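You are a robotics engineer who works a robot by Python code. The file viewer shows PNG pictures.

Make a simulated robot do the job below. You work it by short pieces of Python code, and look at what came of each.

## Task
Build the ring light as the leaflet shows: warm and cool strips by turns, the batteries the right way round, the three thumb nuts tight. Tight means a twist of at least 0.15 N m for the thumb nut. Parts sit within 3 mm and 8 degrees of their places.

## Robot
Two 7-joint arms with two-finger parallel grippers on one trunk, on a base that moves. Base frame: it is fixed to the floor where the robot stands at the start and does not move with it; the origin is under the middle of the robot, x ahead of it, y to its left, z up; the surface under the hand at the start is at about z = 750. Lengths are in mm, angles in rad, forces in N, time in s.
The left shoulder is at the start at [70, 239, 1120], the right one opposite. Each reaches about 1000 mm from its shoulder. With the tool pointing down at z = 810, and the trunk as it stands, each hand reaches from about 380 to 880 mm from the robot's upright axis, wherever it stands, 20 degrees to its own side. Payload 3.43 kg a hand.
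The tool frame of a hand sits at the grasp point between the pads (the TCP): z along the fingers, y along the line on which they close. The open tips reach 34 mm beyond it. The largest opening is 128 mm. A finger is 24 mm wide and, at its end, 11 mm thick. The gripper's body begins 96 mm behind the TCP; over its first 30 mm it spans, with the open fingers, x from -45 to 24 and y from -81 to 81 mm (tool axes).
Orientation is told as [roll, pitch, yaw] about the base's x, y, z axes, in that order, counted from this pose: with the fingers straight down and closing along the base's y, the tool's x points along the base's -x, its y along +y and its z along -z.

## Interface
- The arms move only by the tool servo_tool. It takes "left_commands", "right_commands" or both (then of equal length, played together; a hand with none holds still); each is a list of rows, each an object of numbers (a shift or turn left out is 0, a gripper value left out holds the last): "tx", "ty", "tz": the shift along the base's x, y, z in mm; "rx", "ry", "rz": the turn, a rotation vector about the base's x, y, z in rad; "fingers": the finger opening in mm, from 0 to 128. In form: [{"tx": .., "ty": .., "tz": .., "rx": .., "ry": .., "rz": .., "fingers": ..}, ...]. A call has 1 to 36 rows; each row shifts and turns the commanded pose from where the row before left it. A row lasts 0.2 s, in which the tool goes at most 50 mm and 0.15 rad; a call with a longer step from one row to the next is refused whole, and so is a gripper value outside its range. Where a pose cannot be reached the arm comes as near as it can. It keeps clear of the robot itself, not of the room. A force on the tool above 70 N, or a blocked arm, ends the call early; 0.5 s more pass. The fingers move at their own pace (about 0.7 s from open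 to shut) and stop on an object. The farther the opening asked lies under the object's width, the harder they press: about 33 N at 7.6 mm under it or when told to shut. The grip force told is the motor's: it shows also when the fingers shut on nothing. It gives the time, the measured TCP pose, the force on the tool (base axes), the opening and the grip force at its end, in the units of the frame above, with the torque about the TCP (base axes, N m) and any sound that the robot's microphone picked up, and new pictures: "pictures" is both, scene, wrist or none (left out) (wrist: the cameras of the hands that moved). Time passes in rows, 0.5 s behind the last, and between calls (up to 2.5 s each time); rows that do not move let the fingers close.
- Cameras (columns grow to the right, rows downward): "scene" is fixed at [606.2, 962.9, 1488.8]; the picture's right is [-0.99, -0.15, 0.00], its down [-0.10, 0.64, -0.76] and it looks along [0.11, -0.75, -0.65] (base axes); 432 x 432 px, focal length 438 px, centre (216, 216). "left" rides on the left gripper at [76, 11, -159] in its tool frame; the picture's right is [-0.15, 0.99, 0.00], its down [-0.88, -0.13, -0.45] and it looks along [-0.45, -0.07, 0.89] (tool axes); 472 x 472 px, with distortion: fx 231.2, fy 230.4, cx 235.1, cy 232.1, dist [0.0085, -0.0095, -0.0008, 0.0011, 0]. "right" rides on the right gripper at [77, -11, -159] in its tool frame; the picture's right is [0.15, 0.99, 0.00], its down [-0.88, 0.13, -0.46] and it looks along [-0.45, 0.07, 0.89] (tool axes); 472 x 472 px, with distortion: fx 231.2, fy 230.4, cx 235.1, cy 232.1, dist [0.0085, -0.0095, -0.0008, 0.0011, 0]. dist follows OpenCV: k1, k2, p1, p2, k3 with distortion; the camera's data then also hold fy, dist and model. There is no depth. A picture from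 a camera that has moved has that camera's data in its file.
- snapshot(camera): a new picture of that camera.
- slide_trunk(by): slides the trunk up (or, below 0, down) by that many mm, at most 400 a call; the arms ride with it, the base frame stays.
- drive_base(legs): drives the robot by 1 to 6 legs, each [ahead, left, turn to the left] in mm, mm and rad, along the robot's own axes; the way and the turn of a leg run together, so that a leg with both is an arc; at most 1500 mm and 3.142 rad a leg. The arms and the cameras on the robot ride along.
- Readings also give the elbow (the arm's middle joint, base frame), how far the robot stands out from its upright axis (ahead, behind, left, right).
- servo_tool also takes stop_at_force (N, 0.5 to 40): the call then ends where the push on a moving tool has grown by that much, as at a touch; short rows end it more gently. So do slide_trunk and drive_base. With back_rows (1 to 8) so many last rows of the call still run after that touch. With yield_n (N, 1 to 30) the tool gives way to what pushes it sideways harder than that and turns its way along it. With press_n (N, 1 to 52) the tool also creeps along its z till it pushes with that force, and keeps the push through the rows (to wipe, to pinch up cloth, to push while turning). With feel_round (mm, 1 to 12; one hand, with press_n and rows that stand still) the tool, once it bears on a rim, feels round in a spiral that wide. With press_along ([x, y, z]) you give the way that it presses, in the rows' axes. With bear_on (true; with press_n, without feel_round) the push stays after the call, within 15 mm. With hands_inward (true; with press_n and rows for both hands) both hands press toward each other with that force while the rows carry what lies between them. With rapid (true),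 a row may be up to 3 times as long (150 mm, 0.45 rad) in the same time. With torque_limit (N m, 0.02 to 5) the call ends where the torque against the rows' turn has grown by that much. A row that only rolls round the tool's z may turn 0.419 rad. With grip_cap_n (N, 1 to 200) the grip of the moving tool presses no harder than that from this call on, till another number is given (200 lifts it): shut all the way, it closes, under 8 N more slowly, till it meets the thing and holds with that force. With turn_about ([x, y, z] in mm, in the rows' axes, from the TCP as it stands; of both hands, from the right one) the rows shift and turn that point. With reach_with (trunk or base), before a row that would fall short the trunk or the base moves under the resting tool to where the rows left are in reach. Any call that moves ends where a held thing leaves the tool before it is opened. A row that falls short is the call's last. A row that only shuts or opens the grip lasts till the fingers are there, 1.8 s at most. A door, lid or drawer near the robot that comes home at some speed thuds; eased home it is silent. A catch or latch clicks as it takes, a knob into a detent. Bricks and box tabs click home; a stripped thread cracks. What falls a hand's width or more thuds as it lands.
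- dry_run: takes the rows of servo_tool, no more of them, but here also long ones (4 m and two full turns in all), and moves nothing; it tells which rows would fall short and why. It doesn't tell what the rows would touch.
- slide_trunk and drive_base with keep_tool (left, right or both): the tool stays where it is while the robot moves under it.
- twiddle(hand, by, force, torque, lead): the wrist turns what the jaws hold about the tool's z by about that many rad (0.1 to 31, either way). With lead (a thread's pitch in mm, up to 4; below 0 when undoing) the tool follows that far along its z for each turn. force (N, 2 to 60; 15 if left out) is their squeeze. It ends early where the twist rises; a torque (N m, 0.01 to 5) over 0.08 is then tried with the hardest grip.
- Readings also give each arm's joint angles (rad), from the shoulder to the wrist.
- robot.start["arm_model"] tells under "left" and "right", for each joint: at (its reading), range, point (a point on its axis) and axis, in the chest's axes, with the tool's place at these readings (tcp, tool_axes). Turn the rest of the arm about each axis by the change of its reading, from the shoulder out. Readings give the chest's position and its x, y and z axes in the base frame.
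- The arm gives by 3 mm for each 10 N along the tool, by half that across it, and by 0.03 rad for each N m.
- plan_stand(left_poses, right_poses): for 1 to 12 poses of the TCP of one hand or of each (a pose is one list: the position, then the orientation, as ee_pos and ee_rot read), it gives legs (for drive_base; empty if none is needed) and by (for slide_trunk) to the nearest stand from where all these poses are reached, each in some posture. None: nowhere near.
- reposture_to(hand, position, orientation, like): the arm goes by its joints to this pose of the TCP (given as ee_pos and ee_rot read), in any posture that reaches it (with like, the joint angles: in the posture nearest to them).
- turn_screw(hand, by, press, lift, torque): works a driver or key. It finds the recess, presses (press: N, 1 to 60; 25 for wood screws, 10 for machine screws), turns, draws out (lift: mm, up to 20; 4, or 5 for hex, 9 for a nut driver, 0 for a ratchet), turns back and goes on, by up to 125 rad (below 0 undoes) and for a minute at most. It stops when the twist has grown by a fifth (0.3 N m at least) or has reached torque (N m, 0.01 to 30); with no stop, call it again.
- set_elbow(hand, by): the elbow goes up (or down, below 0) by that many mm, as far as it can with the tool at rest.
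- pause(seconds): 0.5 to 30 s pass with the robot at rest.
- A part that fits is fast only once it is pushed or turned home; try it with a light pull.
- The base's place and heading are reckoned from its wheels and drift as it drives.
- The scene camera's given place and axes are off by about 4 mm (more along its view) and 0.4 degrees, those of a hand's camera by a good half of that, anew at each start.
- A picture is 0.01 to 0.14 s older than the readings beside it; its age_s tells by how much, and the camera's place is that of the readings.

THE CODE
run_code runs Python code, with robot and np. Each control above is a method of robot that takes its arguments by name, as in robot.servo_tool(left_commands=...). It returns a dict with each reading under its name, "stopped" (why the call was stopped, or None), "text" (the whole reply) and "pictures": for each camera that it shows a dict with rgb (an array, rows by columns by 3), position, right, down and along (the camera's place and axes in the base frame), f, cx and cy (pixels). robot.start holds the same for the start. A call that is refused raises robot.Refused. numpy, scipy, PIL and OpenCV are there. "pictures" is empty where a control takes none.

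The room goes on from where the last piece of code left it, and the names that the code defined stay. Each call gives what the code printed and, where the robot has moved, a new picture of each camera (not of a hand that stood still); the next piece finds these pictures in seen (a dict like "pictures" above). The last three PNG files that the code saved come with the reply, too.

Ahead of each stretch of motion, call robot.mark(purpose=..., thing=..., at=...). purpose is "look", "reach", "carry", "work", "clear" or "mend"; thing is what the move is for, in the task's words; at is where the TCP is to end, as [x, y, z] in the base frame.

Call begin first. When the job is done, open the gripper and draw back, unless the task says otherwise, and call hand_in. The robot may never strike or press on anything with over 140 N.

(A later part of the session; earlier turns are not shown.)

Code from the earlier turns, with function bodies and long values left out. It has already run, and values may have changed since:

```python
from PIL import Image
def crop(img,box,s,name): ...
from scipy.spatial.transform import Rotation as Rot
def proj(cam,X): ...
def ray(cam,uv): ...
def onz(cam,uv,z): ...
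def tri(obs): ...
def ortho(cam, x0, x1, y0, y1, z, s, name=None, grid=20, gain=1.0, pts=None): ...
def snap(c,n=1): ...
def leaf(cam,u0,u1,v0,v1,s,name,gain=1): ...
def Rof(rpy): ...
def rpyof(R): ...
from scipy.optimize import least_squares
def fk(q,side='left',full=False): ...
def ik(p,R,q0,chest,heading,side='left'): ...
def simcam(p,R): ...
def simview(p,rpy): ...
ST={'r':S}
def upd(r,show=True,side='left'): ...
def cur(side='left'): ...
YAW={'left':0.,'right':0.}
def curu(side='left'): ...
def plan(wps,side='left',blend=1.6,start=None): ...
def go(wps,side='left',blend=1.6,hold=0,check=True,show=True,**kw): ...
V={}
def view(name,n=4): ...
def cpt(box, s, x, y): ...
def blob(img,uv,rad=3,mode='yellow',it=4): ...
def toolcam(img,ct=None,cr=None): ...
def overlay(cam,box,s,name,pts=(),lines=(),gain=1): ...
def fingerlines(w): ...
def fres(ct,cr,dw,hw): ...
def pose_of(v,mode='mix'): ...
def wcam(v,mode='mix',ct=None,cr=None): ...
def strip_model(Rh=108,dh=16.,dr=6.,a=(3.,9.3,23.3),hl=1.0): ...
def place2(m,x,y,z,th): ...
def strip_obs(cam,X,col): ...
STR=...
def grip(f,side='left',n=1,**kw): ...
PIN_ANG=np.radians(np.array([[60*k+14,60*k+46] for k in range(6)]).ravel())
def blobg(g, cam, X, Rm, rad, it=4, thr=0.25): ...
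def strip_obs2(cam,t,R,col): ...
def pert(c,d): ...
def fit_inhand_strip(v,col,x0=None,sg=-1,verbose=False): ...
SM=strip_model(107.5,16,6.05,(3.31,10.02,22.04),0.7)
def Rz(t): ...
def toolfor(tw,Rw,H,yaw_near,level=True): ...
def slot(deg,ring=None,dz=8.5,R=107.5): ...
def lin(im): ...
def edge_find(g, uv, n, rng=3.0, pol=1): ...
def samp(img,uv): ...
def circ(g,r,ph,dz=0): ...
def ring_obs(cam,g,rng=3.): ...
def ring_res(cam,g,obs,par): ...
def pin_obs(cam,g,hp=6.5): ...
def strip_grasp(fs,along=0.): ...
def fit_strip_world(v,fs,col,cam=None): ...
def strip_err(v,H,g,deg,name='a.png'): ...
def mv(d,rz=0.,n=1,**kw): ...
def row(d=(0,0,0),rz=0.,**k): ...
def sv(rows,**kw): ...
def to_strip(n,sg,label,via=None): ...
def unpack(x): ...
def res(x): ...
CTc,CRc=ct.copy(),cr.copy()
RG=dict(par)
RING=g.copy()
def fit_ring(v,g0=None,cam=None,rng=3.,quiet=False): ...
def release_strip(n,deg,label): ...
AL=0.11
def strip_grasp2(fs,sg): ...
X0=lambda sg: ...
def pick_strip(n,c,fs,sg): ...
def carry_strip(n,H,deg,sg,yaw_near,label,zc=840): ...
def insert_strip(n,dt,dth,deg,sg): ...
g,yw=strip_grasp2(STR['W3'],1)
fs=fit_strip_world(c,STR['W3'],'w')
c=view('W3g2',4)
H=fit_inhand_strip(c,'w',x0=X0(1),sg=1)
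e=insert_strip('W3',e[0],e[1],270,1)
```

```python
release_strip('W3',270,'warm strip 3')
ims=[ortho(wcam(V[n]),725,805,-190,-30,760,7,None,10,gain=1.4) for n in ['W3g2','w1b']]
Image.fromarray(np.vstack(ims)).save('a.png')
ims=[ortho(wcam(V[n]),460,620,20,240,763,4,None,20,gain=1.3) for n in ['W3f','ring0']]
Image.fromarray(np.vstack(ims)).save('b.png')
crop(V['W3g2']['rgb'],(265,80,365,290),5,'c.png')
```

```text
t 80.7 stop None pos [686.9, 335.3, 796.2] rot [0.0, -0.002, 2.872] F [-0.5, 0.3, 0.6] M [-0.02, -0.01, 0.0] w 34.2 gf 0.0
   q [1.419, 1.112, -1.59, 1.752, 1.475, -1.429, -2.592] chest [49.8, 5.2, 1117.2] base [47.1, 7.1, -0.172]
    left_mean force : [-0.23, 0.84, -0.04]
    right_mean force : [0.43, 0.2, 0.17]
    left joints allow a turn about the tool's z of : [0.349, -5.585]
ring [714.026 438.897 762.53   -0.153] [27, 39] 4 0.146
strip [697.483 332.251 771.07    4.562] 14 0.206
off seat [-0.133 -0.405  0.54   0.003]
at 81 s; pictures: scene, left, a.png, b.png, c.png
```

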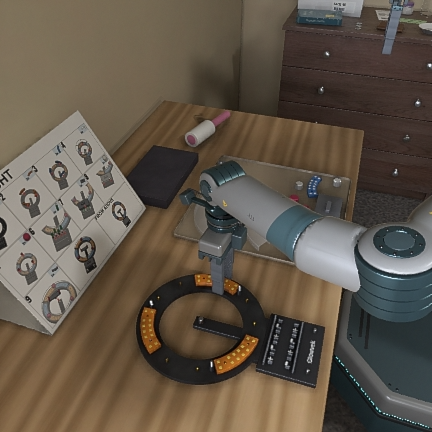

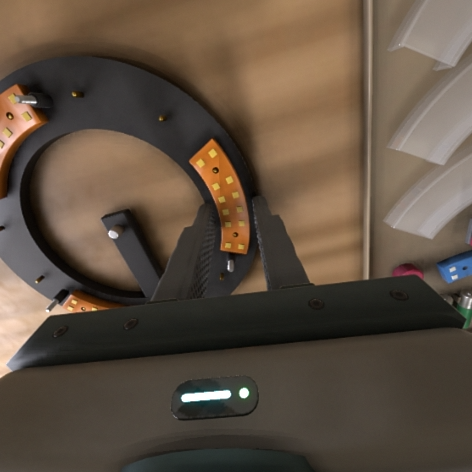

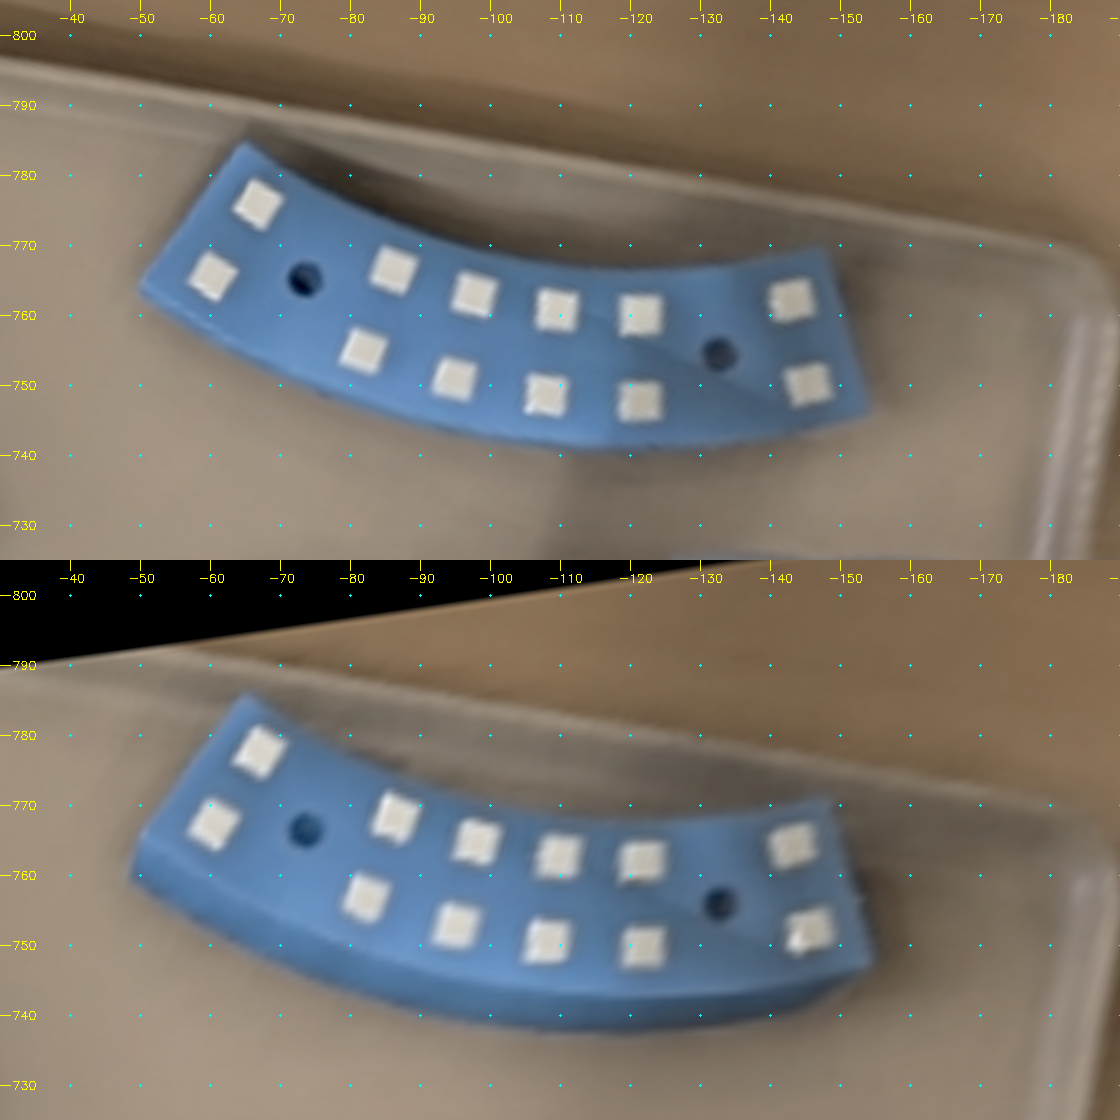

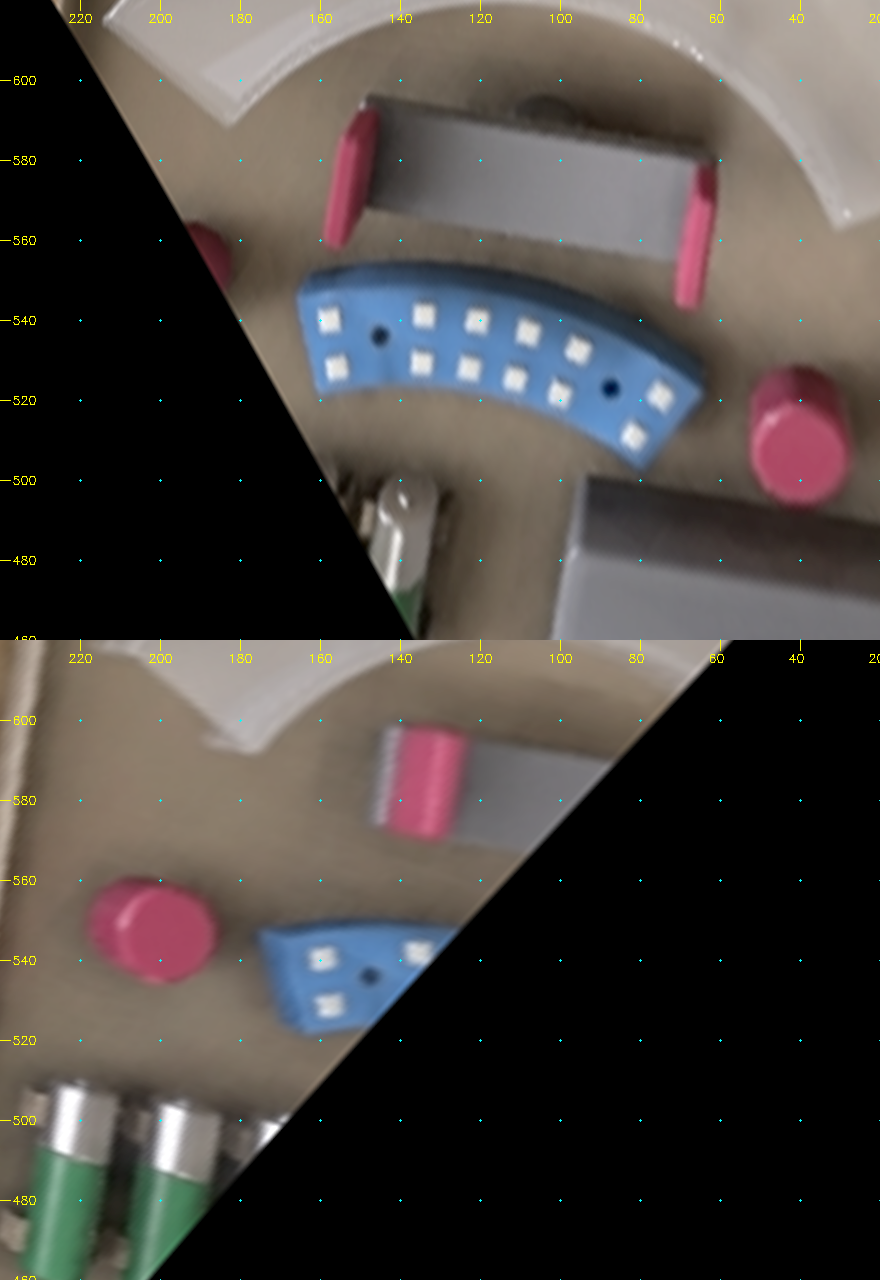

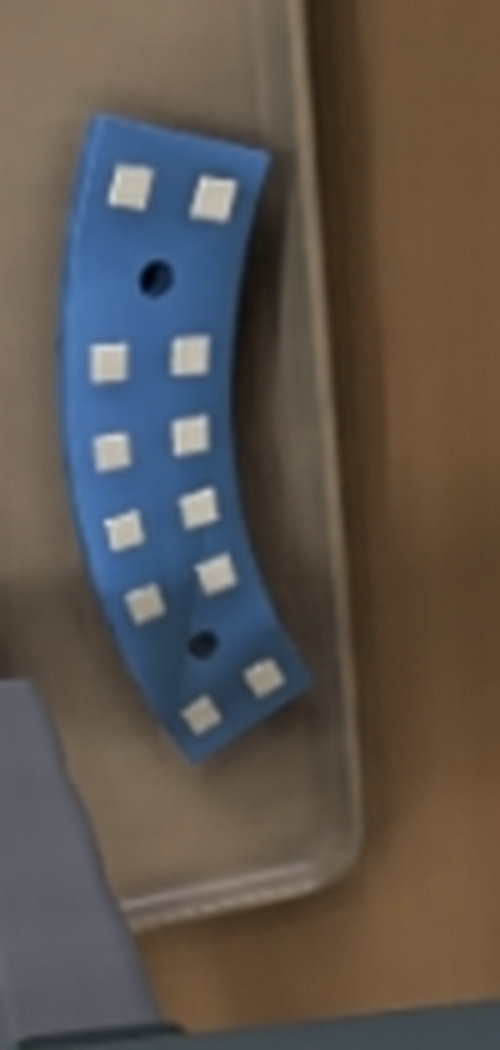

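```python
STR['C2']=list(fit_strip_world(V['W3f'],[533.5,115.5,763,-0.215],'c'))
def to_strip(n,sg,label,f=None,zc=868,off=(0,0)):
    g,yw=strip_grasp2(STR[n],sg); g=g+np.array(off); p0,a0=curu()
    robot.mark(purpose='reach',thing=label,at=[float(g[0]),float(g[1]),788])
    d=np.r_[g,0]-p0; d[2]=0; d/=np.linalg.norm(d)
    w=dict(p=np.r_[g-20*d[:2],zc],a=[0,0,yw])
    if f: w['f']=f
    r=go([dict(p=p0+[0,0,42],v=25),dict(p=np.r_[(p0+30*d)[:2],zc]),w,dict(p=np.r_[g,zc-22],v=30),dict(p=np.r_[g,810],v=20)],blend=1.8,hold=1)
    c=view(n+'h',6); fs=fit_strip_world(c,STR[n],n[0].lower()); return c,fs
def footprint(p,yaw,w,z,th=11):
    R=Rof([0,0,yaw]); L=[]
    for sg in (-1,1):
        L.append([np.r_[(np.r_[p[:2],0]+R@np.array([a,sg*b,0]))[:2],z] for a,b in [(12,w/2),(12,w/2+th),(-12,w/2+th),(-12,w/2),(12,w/2)]])
    return L
YAW['left']=-3.41
c,fs=to_strip('C2',1,'cool strip 1',zc=862)
g,yw=strip_grasp2(fs,1)
overlay(wcam(c),(120,60,360,290),4.5,'a.png',lines=footprint(g,yw,34,755),gain=1.3);
```

```text
strip [532.573 115.665 762.057  -0.225] 14 0.096
t 84.9 stop None pos [527.4, 102.5, 808.9] rot [0.007, 0.003, -1.92] F [0.5, 0.3, -0.5] M [-0.03, -0.03, 0.06] w 34.2 gf 0.0
   q [1.405, 0.759, -1.595, 2.262, 1.381, -1.543, -0.243] chest [49.6, 4.4, 1118.3] base [47.1, 7.1, -0.172]
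    left joints allow a turn about the tool's z of : [2.793, -3.316]
   rows 19 err [-1.15 -2.07 -1.1 ] [ 0.007   0.003  -0.0144]
strip [533.352 116.098 762.912  -0.225] 14 0.06
at 85 s; pictures: scene, left, a.png
```

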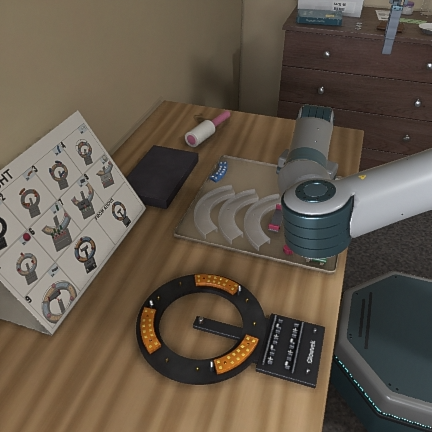

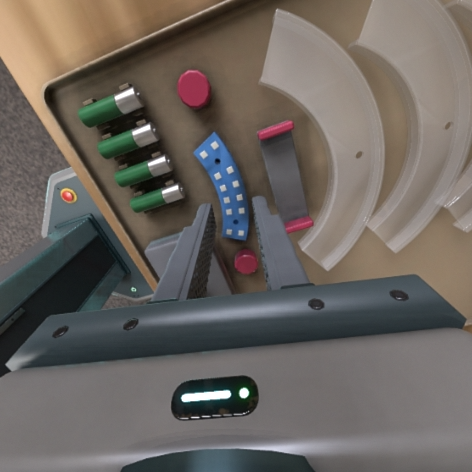

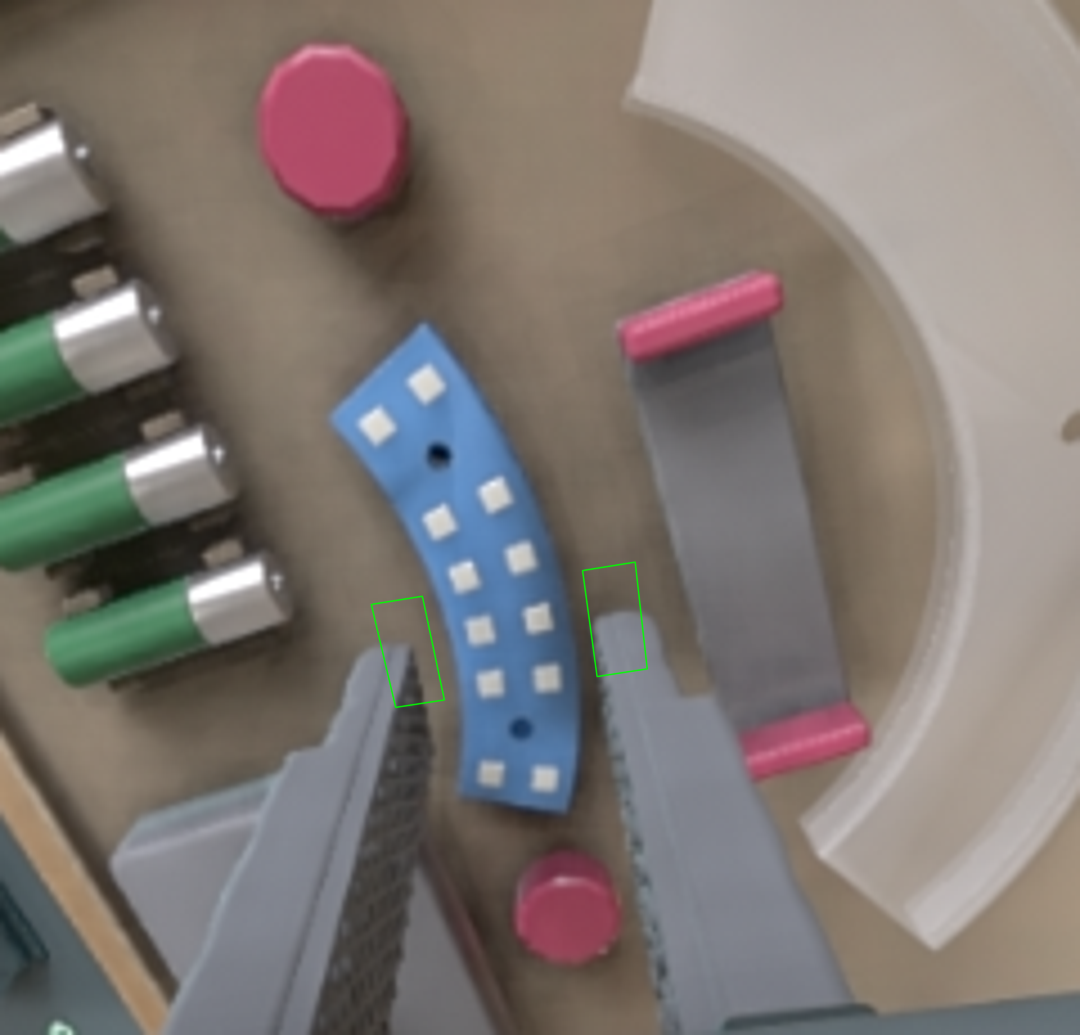

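```python
def pick_strip(n,c,fs,sg):
    pt,Rt=pose_of(c); g,yw=strip_grasp2(fs,sg); a=rpyof(Rt); dy=(yw-a[2]+np.pi)%(2*np.pi)-np.pi
    d=np.r_[g,fs[2]+23.7]-pt; print('descend',np.round(d,2),round(dy,4)); assert np.linalg.norm(d[:2])<6 and -30<d[2]<-12
    r=sv([row([d[0]*0.6,d[1]*0.6,d[2]*0.3],dy*0.6),row([d[0]*0.4,d[1]*0.4,d[2]*0.35],dy*0.4),row([0,0,d[2]*0.25]),row([0,0,d[2]*0.1]),row(),row(fingers=0.),row(),row()],grip_cap_n=12)
    c=view(n+'g',4); return fit_inhand_strip(c,n[0].lower(),x0=X0(sg),sg=sg)
H=pick_strip('C2',c,fs,1)
if 23<ST['r']['left_grip_width']<25.3 and H[0][2]<26.2:
    e=carry_strip('C2',H,90,1,-0.3,'cool strip 1',zc=850)
```

```text
descend [  1.48   2.88 -22.4 ] 0.0132
t 87.9 stop None pos [530.6, 106.0, 787.8] rot [0.001, 0.0, -1.905] F [0.4, 1.0, 5.2] M [-0.06, 0.02, 0.0] w 24.5 gf 9.4
   q [1.367, 0.766, -1.611, 2.238, 1.34, -1.518, -0.253] chest [49.3, 4.4, 1118.3] base [47.1, 7.1, -0.172]
    left_mean force : [-0.09, 0.37, 4.97]
    right_mean force : [-0.09, 0.19, -0.07]
    left joints allow a turn about the tool's z of : [2.793, -3.316]
in hand [11.6297  0.2558 25.2359 -0.0007 -0.0006 -0.1101] rms 0.097 14
[742.58810965 541.94050719 795.87423588] [ 0.          0.         -0.26514904]
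t 93.1 stop None pos [742.2, 543.4, 805.7] rot [0.002, 0.0, -0.259] F [0.0, -0.7, -0.1] M [-0.03, -0.01, 0.0] w 24.5 gf 9.9
   q [1.438, 1.197, -1.562, 1.234, 1.559, -1.443, -0.049] chest [49.1, 5.1, 1112.8] base [47.1, 7.1, -0.172]
    left joints allow a turn about the tool's z of : [2.793, -2.967]
   rows 24 err [-0.39  1.46 -3.17] [0.002  0.     0.0061]
in hand [11.6232  0.3197 24.9472  0.0008  0.0029 -0.1112] rms 0.114 14
ring [714.46  439.385 762.495  -0.154] [23, 0] 1 0.104
hole->pin [[0.21, -1.35, -11.31], [0.27, -0.94, -11.49]] tilt [ 0.0026 -0.0023]
move [  0.24  -1.23 -11.41] turn -0.0069
at 93 s; pictures: scene, left, a.png
```

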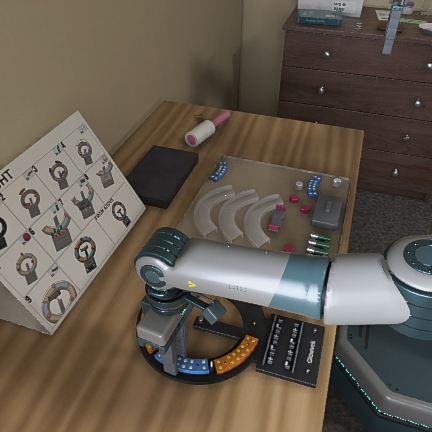

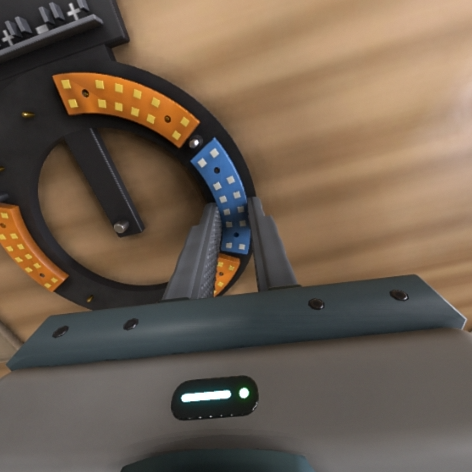

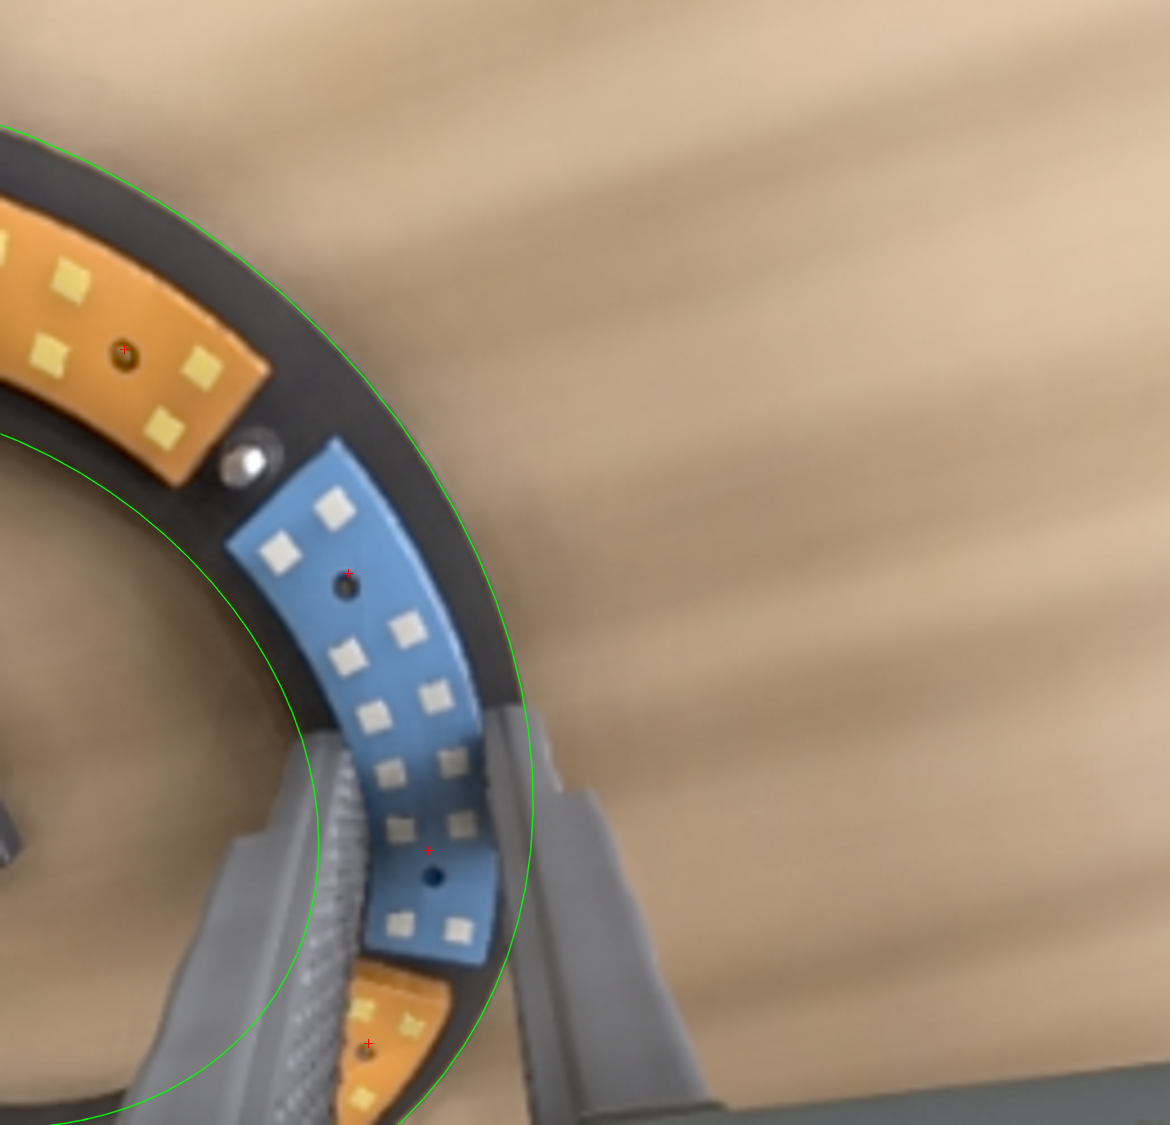

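```python
SEAT={}
def seat_local(vn,deg,col):
    c=V[vn]; g=fit_ring(c,quiet=True); t,R=slot(deg,g,8); fs=fit_strip_world(c,np.r_[t,g[3]+np.radians(deg)],col)
    l=Rz(-g[3])@(fs[:3]-g[:3]); return np.r_[l,fs[3]-g[3]]
SEAT[150]=('w',np.mean([seat_local(v,150,'w') for v in ['w1r','W2p']],0))
SEAT[30]=('w',np.mean([seat_local(v,30,'w') for v in ['W2r','W3p']],0))
SEAT[270]=('w',seat_local('W3r',270,'w'))
def seat_pts(g,l): return place2(place2(SM,*l),*g)
def fit_ring(v,g0=None,cam=None,rng=3.,quiet=False,seats=True):
    c=wcam(v) if cam is None else cam; g=np.array(RING if g0 is None else g0,float)
    for it in range(4):
        ob=ring_obs(c,g,rng if it==0 else 2.); po=pin_obs(c,g,RG['hp']); so=[]
        for deg,(col,l) in (SEAT.items() if seats else []):
            X=seat_pts(g,l); uv=proj(c,X)
            if (((X-c['position'])@c['along'])<50).any(): continue
            o,ok,ar=strip_obs2(c,g[:3]+Rz(g[3])@l[:3],Rz(g[3]+l[3]),col); ok[:2]=False
            ok&=np.linalg.norm(o-uv,axis=1)<(3 if it==0 else 1.0)
            if ok.sum()>=2: so.append((l,o,ok))
        def res(x):
            cc=pert(c,np.r_[0,0,0,x[4:6],0])
            return np.r_[ring_res(cc,x,ob,RG),np.concatenate([proj(cc,circ(x,107.5,PIN_ANG[[i]],RG['hp']))[0]-b for i,b in po]+[[]])*0.7,
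                 np.concatenate([(proj(cc,seat_pts(x[:4],l))-o)[ok].ravel() for l,o,ok in so]+[[]])*0.5,(x[3]-RING[3])*0.2/0.002,x[4:6]*0.2/0.0003,(x[2]-RING[2])*0.2/0.8]
        s=least_squares(res,np.r_[g,0,0],loss='soft_l1',f_scale=0.2,x_scale='jac'); g=s.x[:4]
    if not quiet: print('ring',np.round(g,3),[len(o[1]) for o in ob],len(po),[int(x[2].sum()) for x in so],np.sqrt((s.fun**2).mean()).round(3))
    return g
print(SEAT)
c=V['C2p']; g=fit_ring(c); H=fit_inhand_strip(c,'c',x0=X0(1),sg=1); e2=strip_err(c,H,g,90)
```

```text
strip [631.498 506.724 771.036   2.447] 14 0.075
strip [631.555 506.937 770.369   2.447] 8 0.088
strip [815.322 477.784 770.911   0.372] 14 0.067
strip [813.729 475.274 773.976   0.353] 3 0.195
strip [697.483 332.251 771.07    4.562] 14 0.206
{150: ('w', array([-93.33435387,  54.06447248,   8.40557136,   2.60149035])), 30: ('w', array([93.00250688, 52.40106856,  9.8805346 ,  0.51628317])), 270: ('w', array([  -0.06965793, -107.92089625,    8.54013421,    4.71508465]))}
ring [714.881 439.24  762.199  -0.159] [22, 0] 1 [12, 5] 0.195
in hand [11.6232  0.3197 24.9472  0.0008  0.0029 -0.1112] rms 0.114 14
hole->pin [[1.06, -1.7, -11.61], [1.17, -1.03, -11.78]] tilt [ 0.0026 -0.0023]
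move [  1.12  -1.5  -11.7 ] turn -0.0114
at 93 s; pictures: a.png
```

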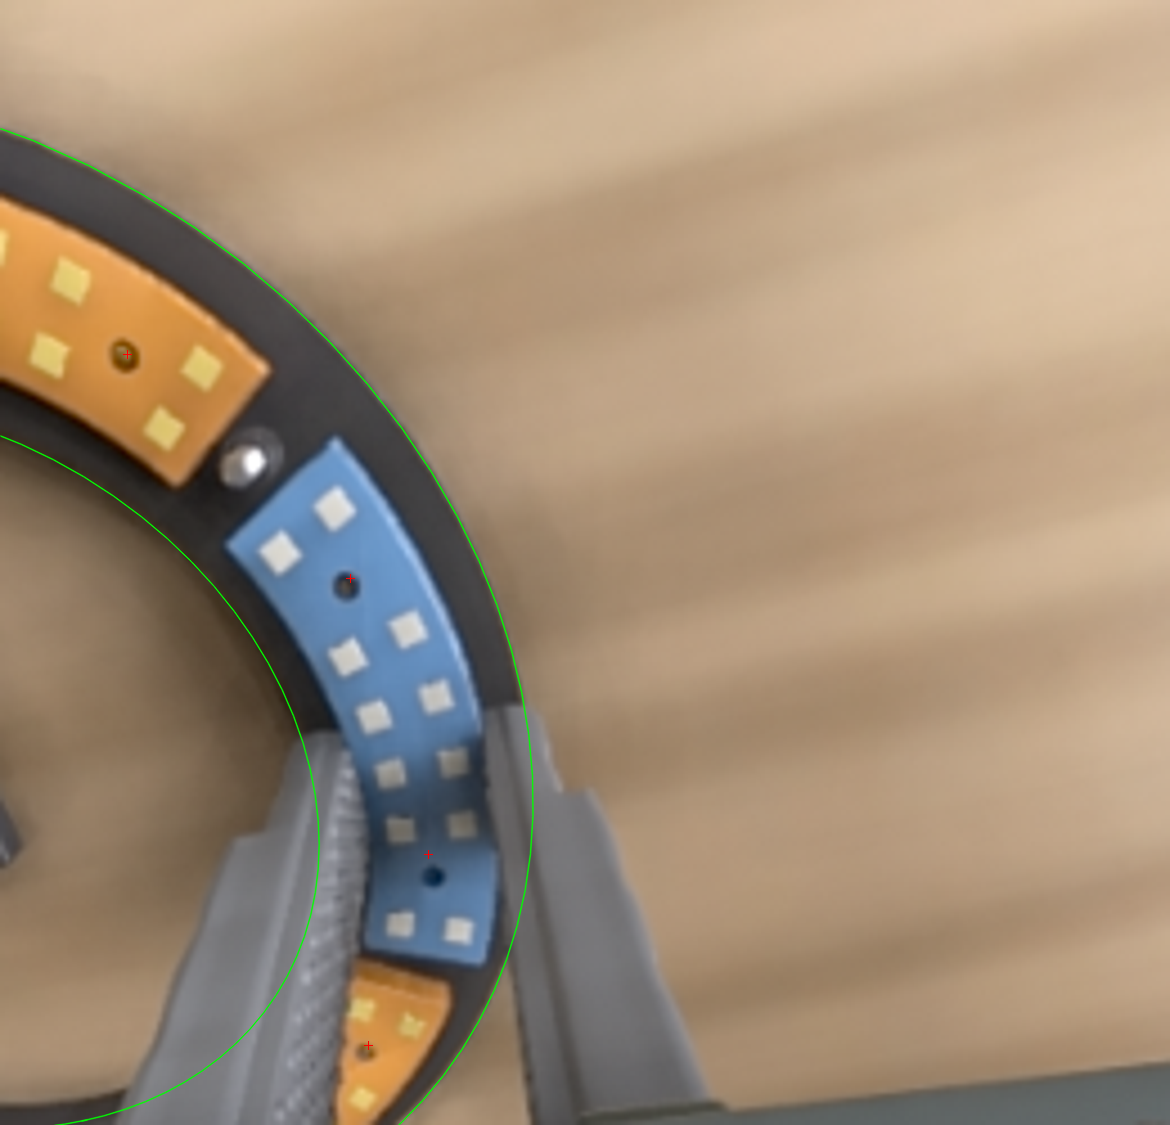

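```python
SEAT[30]=('w',seat_local('W2r',30,'w'))
g=fit_ring(c); e2=strip_err(c,H,g,90,None)
e=insert_strip('C2',e2[0]*[0.9,0.9,1],e2[1]*0.8,90,1)
```

```text
strip [815.322 477.784 770.911   0.372] 14 0.067
ring [714.902 439.319 762.145  -0.158] [22, 0] 1 [12, 2, 5] 0.202
hole->pin [[1.02, -1.58, -11.66], [1.11, -0.96, -11.84]] tilt [ 0.0026 -0.0023]
move [  1.07  -1.4  -11.76] turn -0.0107
t 95.1 stop None pos [741.7, 542.3, 795.2] rot [0.001, -0.002, -0.268] F [-1.3, 1.1, 3.1] M [-0.07, 0.03, -0.03] w 24.5 gf 10.1
   q [1.417, 1.189, -1.562, 1.222, 1.56, -1.422, -0.063] chest [48.8, 5.0, 1112.8] base [47.0, 7.1, -0.172]
    left joints allow a turn about the tool's z of : [2.793, -2.967]
in hand [11.6672  0.3601 24.8045 -0.0003  0.0038 -0.1118] rms 0.131 13
ring [713.729 439.414 762.252  -0.16 ] [19, 0] 0 [12, 3] 0.208
hole->pin [[-0.16, -0.26, -0.66], [-0.12, -0.01, -0.83]] tilt [ 0.0026 -0.0018]
move [-0.14 -0.19 -0.75] turn -0.0042
at 95 s; pictures: scene, left, b.png
```

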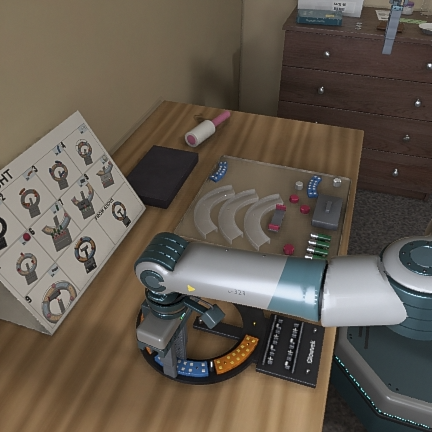

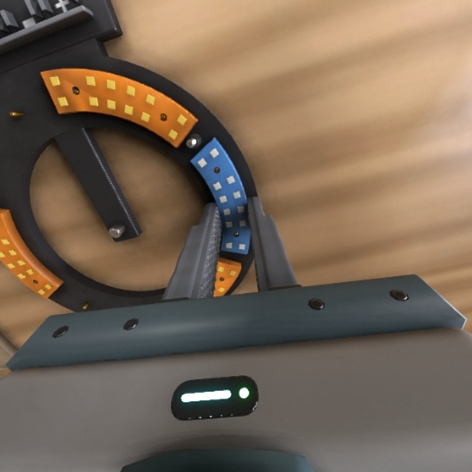

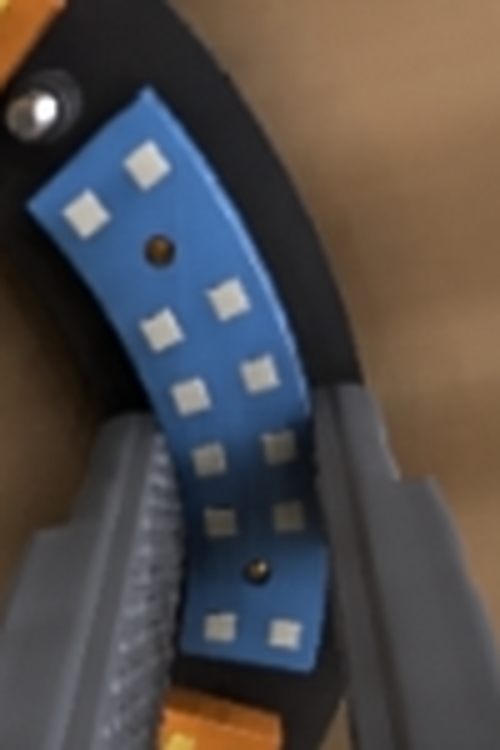

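```python
def go(wps,side='left',blend=1.6,hold=0,check=True,show=True,**kw):
    p,a=curu(side); F=np.array(ST['r'].get(side+'_mean force',ST['r'][side+'_force']),float)
    if np.linalg.norm(F)>1.5: p=p-F*np.array([0.15,0.15,0.3])
    rows,pts=plan(wps,side,blend,start=(p,a))
    rows+= [dict(tx=0.) for i in range(hold)]
    if check:
        t=robot.dry_run(**{side+'_commands':rows[:36]})['text']
        if 'every row is in reach' not in t:
            print('DRY:',t); raise RuntimeError('dry run')
    for i in range(0,len(rows),36):
        r=robot.servo_tool(**{side+'_commands':rows[i:i+36]},**kw); YAW[side]=pts[min(i+35,len(pts)-1),5]
        upd(r,show,side)
        if r['stopped']: break
    if r['stopped']:  # yaw from the joint reading
        YAW[side]=r[side+'_joint angles'][6]-0.9 if side=='left' else YAW[side]
    if show: print('   rows',len(rows),'err',np.round(curu(side)[0]-pts[-1,:3],2),np.round(curu(side)[1]-pts[-1,3:],4))
    return r
release_strip('C2',90,'cool strip 1'); SEAT[90]=('c',seat_local('C2r',90,'c'))
c,fs=to_strip('C1',1,'cool strip 2',zc=866)
g,yw=strip_grasp2(fs,1)
overlay(wcam(c),(120,60,360,290),4.5,'a.png',lines=footprint(g,yw,34,755),gain=1.3);
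```

```text
t 95.7 stop None pos [741.6, 542.3, 795.2] rot [0.001, 0.0, -0.268] F [-0.2, 0.6, 2.8] M [-0.07, 0.01, 0.0] w 34.3 gf 0.0
   q [1.417, 1.189, -1.562, 1.222, 1.56, -1.424, -0.063] chest [48.7, 4.9, 1112.8] base [47.1, 7.1, -0.172]
    left_mean force : [-0.58, 0.87, 2.83]
    right_mean force : [-0.23, -0.09, 0.03]
    left joints allow a turn about the tool's z of : [2.793, -2.967]
ring [713.716 439.528 762.027  -0.158] [23, 0] 0 [12, 3] 0.178
strip [731.044 545.621 770.584   1.415] 14 0.12
off seat [ 0.408 -0.067  0.556  0.002]
strip [731.044 545.621 770.584   1.415] 14 0.12
t 101.1 stop None pos [488.2, -81.3, 810.6] rot [0.005, 0.003, -1.856] F [-0.4, -0.5, 0.6] M [-0.01, 0.0, 0.0] w 34.3 gf 0.0
   q [1.468, 0.276, -1.637, 2.07, 1.431, -1.538, 0.115] chest [50.8, 4.2, 1109.8] base [47.1, 7.1, -0.172]
    left joints allow a turn about the tool's z of : [3.142, -2.967]
   rows 22 err [1.67 0.36 0.6 ] [ 0.005   0.003  -0.0037]
strip [490.878 -70.71  763.387  -0.171] 14 0.077
at 101 s; pictures: scene, left, a.png
```

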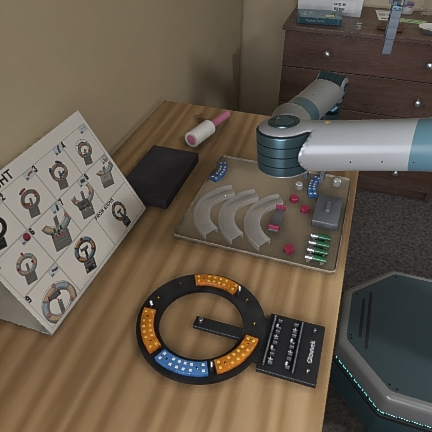

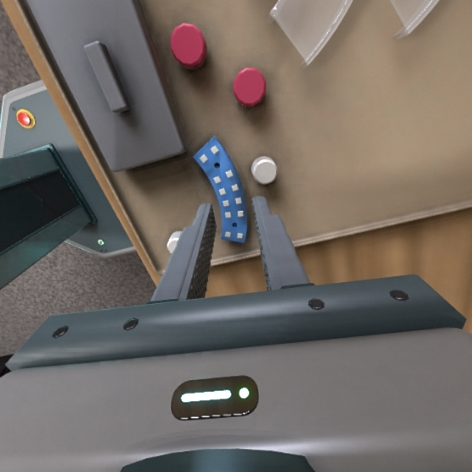

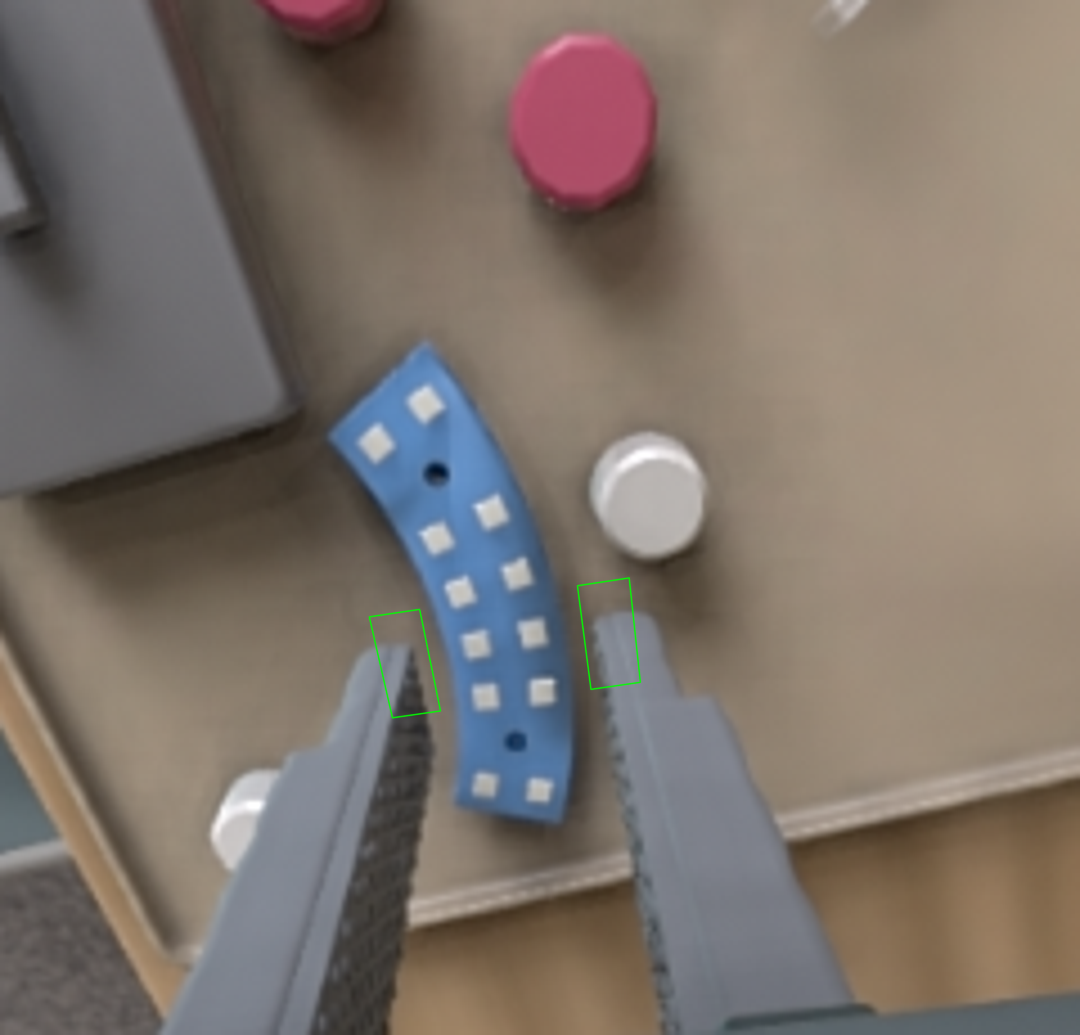

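```python
H=pick_strip('C1',c,fs,1)
if 23<ST['r']['left_grip_width']<25.3 and H[0][2]<26.2:
    e=carry_strip('C1',H,330,1,-2.3,'cool strip 2',zc=850)
```

```text
descend [ -1.26  -0.04 -24.09] 0.0041
t 103.7 stop None pos [487.1, -82.3, 788.6] rot [0.0, 0.001, -1.848] F [0.5, 0.6, 5.1] M [-0.06, 0.06, -0.02] w 24.6 gf 10.3
   q [1.419, 0.276, -1.674, 2.049, 1.37, -1.511, 0.11] chest [48.7, 4.5, 1118.4] base [47.1, 7.1, -0.172]
    left_mean force : [-0.32, 0.92, 5.17]
    right_mean force : [-0.03, -0.1, -0.07]
    left joints allow a turn about the tool's z of : [3.142, -2.967]
in hand [11.4357  0.2086 25.4201  0.0051 -0.0048 -0.1103] rms 0.092 14
[790.25311595 363.63437556 796.05838902] [ 0.          0.         -2.35974611]
t 109.4 stop None pos [789.7, 363.9, 808.1] rot [0.004, 0.003, -2.358] F [0.4, 0.5, 0.9] M [-0.01, 0.02, 0.01] w 24.4 gf 9.6
   q [1.452, 0.953, -1.587, 1.319, 1.531, -1.436, -1.819] chest [50.4, 5.6, 1120.0] base [47.1, 7.1, -0.172]
    left joints allow a turn about the tool's z of : [1.047, -4.712]
   rows 23 err [-0.55  0.27 -0.96] [0.004  0.003  0.0017]
in hand [12.7258  0.0752 26.1172  0.0031 -0.027  -0.1172] rms 0.11 14
ring [715.174 438.133 763.073  -0.147] [34, 31] 1 [12, 3, 6] 0.185
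hole->pin [[0.18, -0.21, -11.41], [0.3, -0.28, -9.93]] tilt [0.0152 0.0197]
move [  0.21  -0.23 -10.67] turn -0.0023
at 109 s; pictures: scene, left, a.png
```

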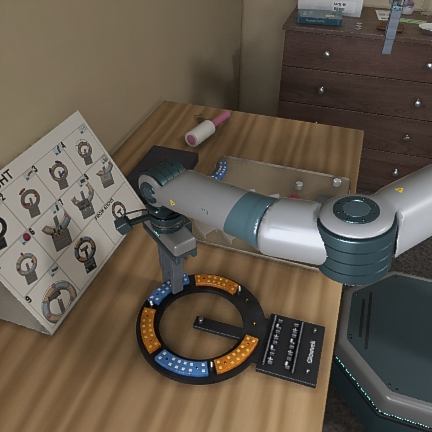

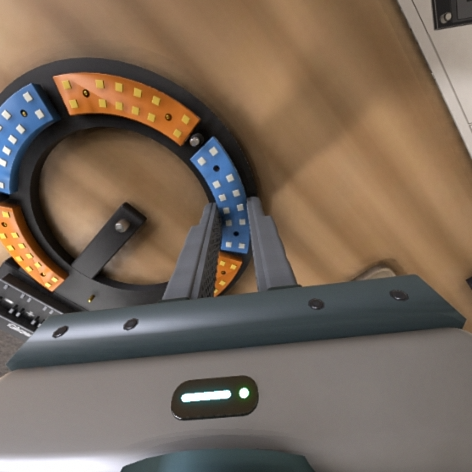

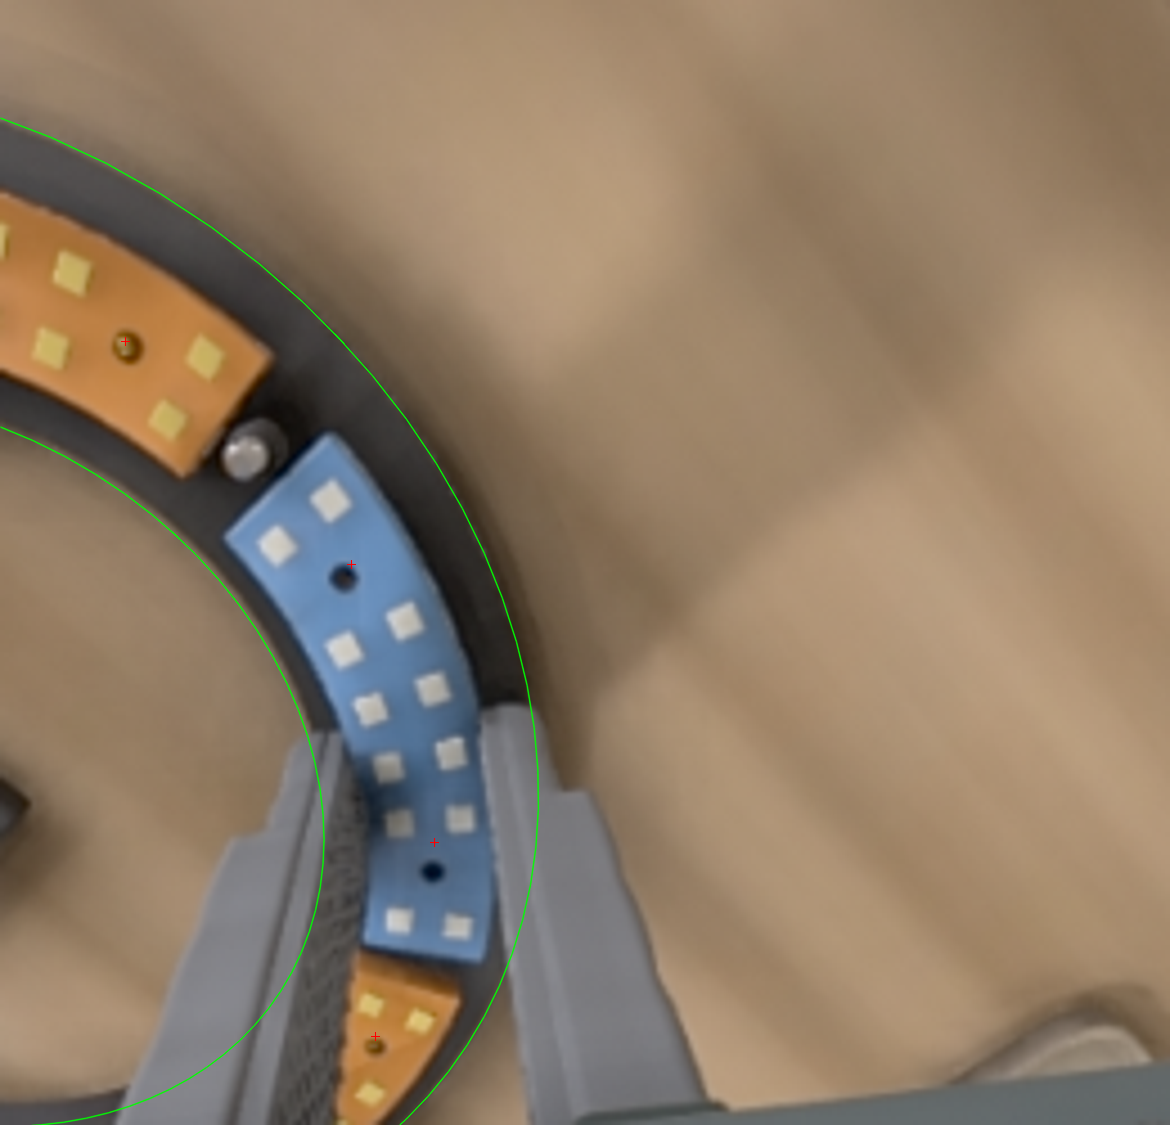

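```python
def fit_inhand_strip(v,col,x0=None,sg=-1,verbose=False,tp=0.01):
    c=toolcam(v['rgb'],CTc,CRc)
    Rb=np.array([[0,sg,0],[sg,0,0],[0,0,-1.]]).T
    x=np.array([0,0,27,0,0,0.]) if x0 is None else x0
    T=lambda x:(x[:3],Rot.from_rotvec(x[3:]).as_matrix()@Rb)
    wt=np.r_[0.5,0.5,np.ones(12)][:,None]
    for it in range(5):
        ob,ok,ar=strip_obs2(c,*T(x),col)
        if it>=2:
            t,R=T(x); ok&=np.linalg.norm(proj(c,SM@R.T+t)-ob,axis=1)<0.8
        def res(x):
            t,R=T(x); return np.r_[((proj(c,SM@R.T+t)-ob)*wt)[ok].ravel(),x[3]*0.1/0.02,x[4]*0.1/tp]
        s=least_squares(res,x,loss='soft_l1',f_scale=0.15); x=s.x
    print('in hand',np.round(x,4),'rms',np.sqrt((s.fun**2).mean()).round(3),ok.sum())
    return T(x)
c=V['C1p']; H=fit_inhand_strip(c,'c',x0=X0(1),sg=1,tp=0.1); g=fit_ring(c); e=strip_err(c,H,g,330,None)
if np.linalg.norm(e[0][:2])<1.5:
    e=insert_strip('C1',e[0]+[0,0,-1.0],e[1],330,1)
```

```text
in hand [12.6604  0.054  26.3502  0.0044 -0.0314 -0.1177] rms 0.097 14
ring [715.174 438.133 763.073  -0.147] [34, 31] 1 [12, 3, 6] 0.185
hole->pin [[0.22, -0.17, -11.31], [0.37, -0.25, -9.58]] tilt [0.0191 0.0221]
move [  0.27  -0.19 -10.44] turn -0.0028
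t 111.2 stop None pos [789.9, 364.5, 796.7] rot [0.004, 0.004, -2.36] F [-0.9, -2.5, 3.4] M [0.04, -0.07, -0.04] w 24.5 gf 9.6
   q [1.435, 0.951, -1.587, 1.314, 1.522, -1.419, -1.819] chest [50.0, 5.2, 1120.0] base [47.0, 7.1, -0.172]
    left joints allow a turn about the tool's z of : [1.047, -4.712]
in hand [12.6178  0.1397 25.9089  0.0121 -0.0035 -0.1152] rms 0.093 14
ring [715.477 439.364 762.191  -0.149] [32, 28] 1 [12, 3, 2] 0.185
hole->pin [[0.51, 0.13, -0.4], [0.43, 0.2, -0.44]] tilt [ 0.0048 -0.0047]
move [ 0.49  0.16 -0.39] turn 0.0017
at 111 s; pictures: scene, left, b.png
```

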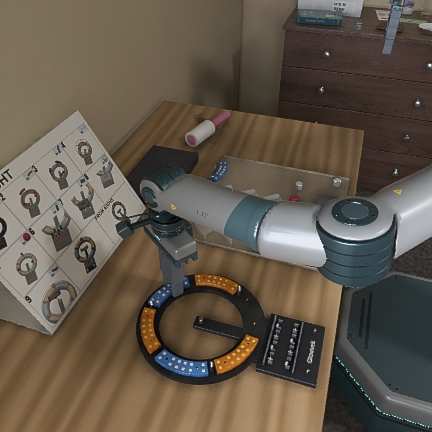

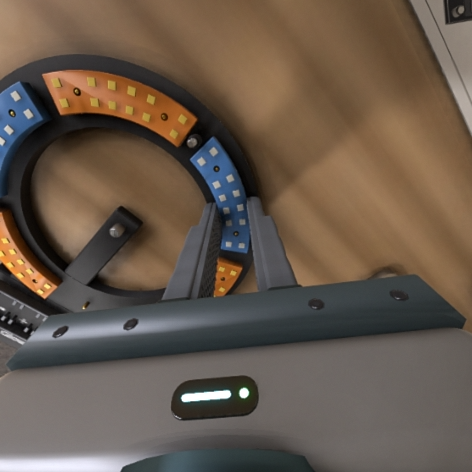

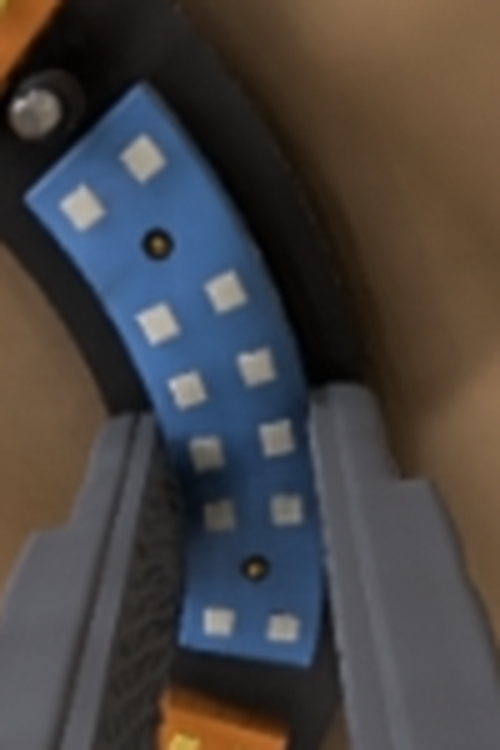

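```python
release_strip('C1',330,'cool strip 2'); SEAT[330]=('c',seat_local('C1r',330,'c'))
c,fs=to_strip('C3',-1,'cool strip 3',f=31.,zc=850)
g,yw=strip_grasp2(fs,-1)
overlay(wcam(c),(160,110,320,290),6,'a.png',lines=footprint(g,yw,31,760),gain=1.3)
ortho(wcam(c),725,805,-190,-30,760.5,7,'b.png',10,gain=1.4,pts=[p for l in footprint(g,yw,31,760) for p in l]);
```

```text
t 111.7 stop None pos [788.8, 365.1, 796.7] rot [0.004, 0.002, -2.36] F [0.0, -0.7, 1.1] M [0.0, -0.01, 0.0] w 34.4 gf 0.0
   q [1.435, 0.951, -1.587, 1.316, 1.522, -1.419, -1.82] chest [50.2, 5.5, 1120.0] base [47.1, 7.1, -0.172]
    left_mean force : [-0.23, -0.68, 1.82]
    right_mean force : [0.54, 0.1, 0.26]
    left joints allow a turn about the tool's z of : [1.047, -4.712]
ring [714.412 439.081 762.601  -0.148] [35, 29] 1 [12, 3, 3] 0.196
strip [798.003 371.966 770.782   5.61 ] 14 0.062
off seat [-0.541 -0.198  0.181 -0.001]
strip [798.003 371.966 770.782   5.61 ] 14 0.062
t 116.1 stop None pos [753.0, -114.1, 811.3] rot [-0.001, -0.003, -1.642] F [0.3, 0.0, 0.8] M [-0.04, 0.02, 0.0] w 31.6 gf 0.0
   q [1.468, 0.131, -1.59, 1.096, 1.496, -1.491, -0.503] chest [51.3, 4.2, 1122.3] base [47.1, 7.1, -0.172]
    left joints allow a turn about the tool's z of : [2.443, -3.491]
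   rows 17 err [-1.3  -1.48  1.3 ] [-0.001  -0.003  -0.0046]
strip [ 754.052 -101.13   763.634    2.965] 14 0.088
at 116 s; pictures: scene, left, a.png, b.png
```

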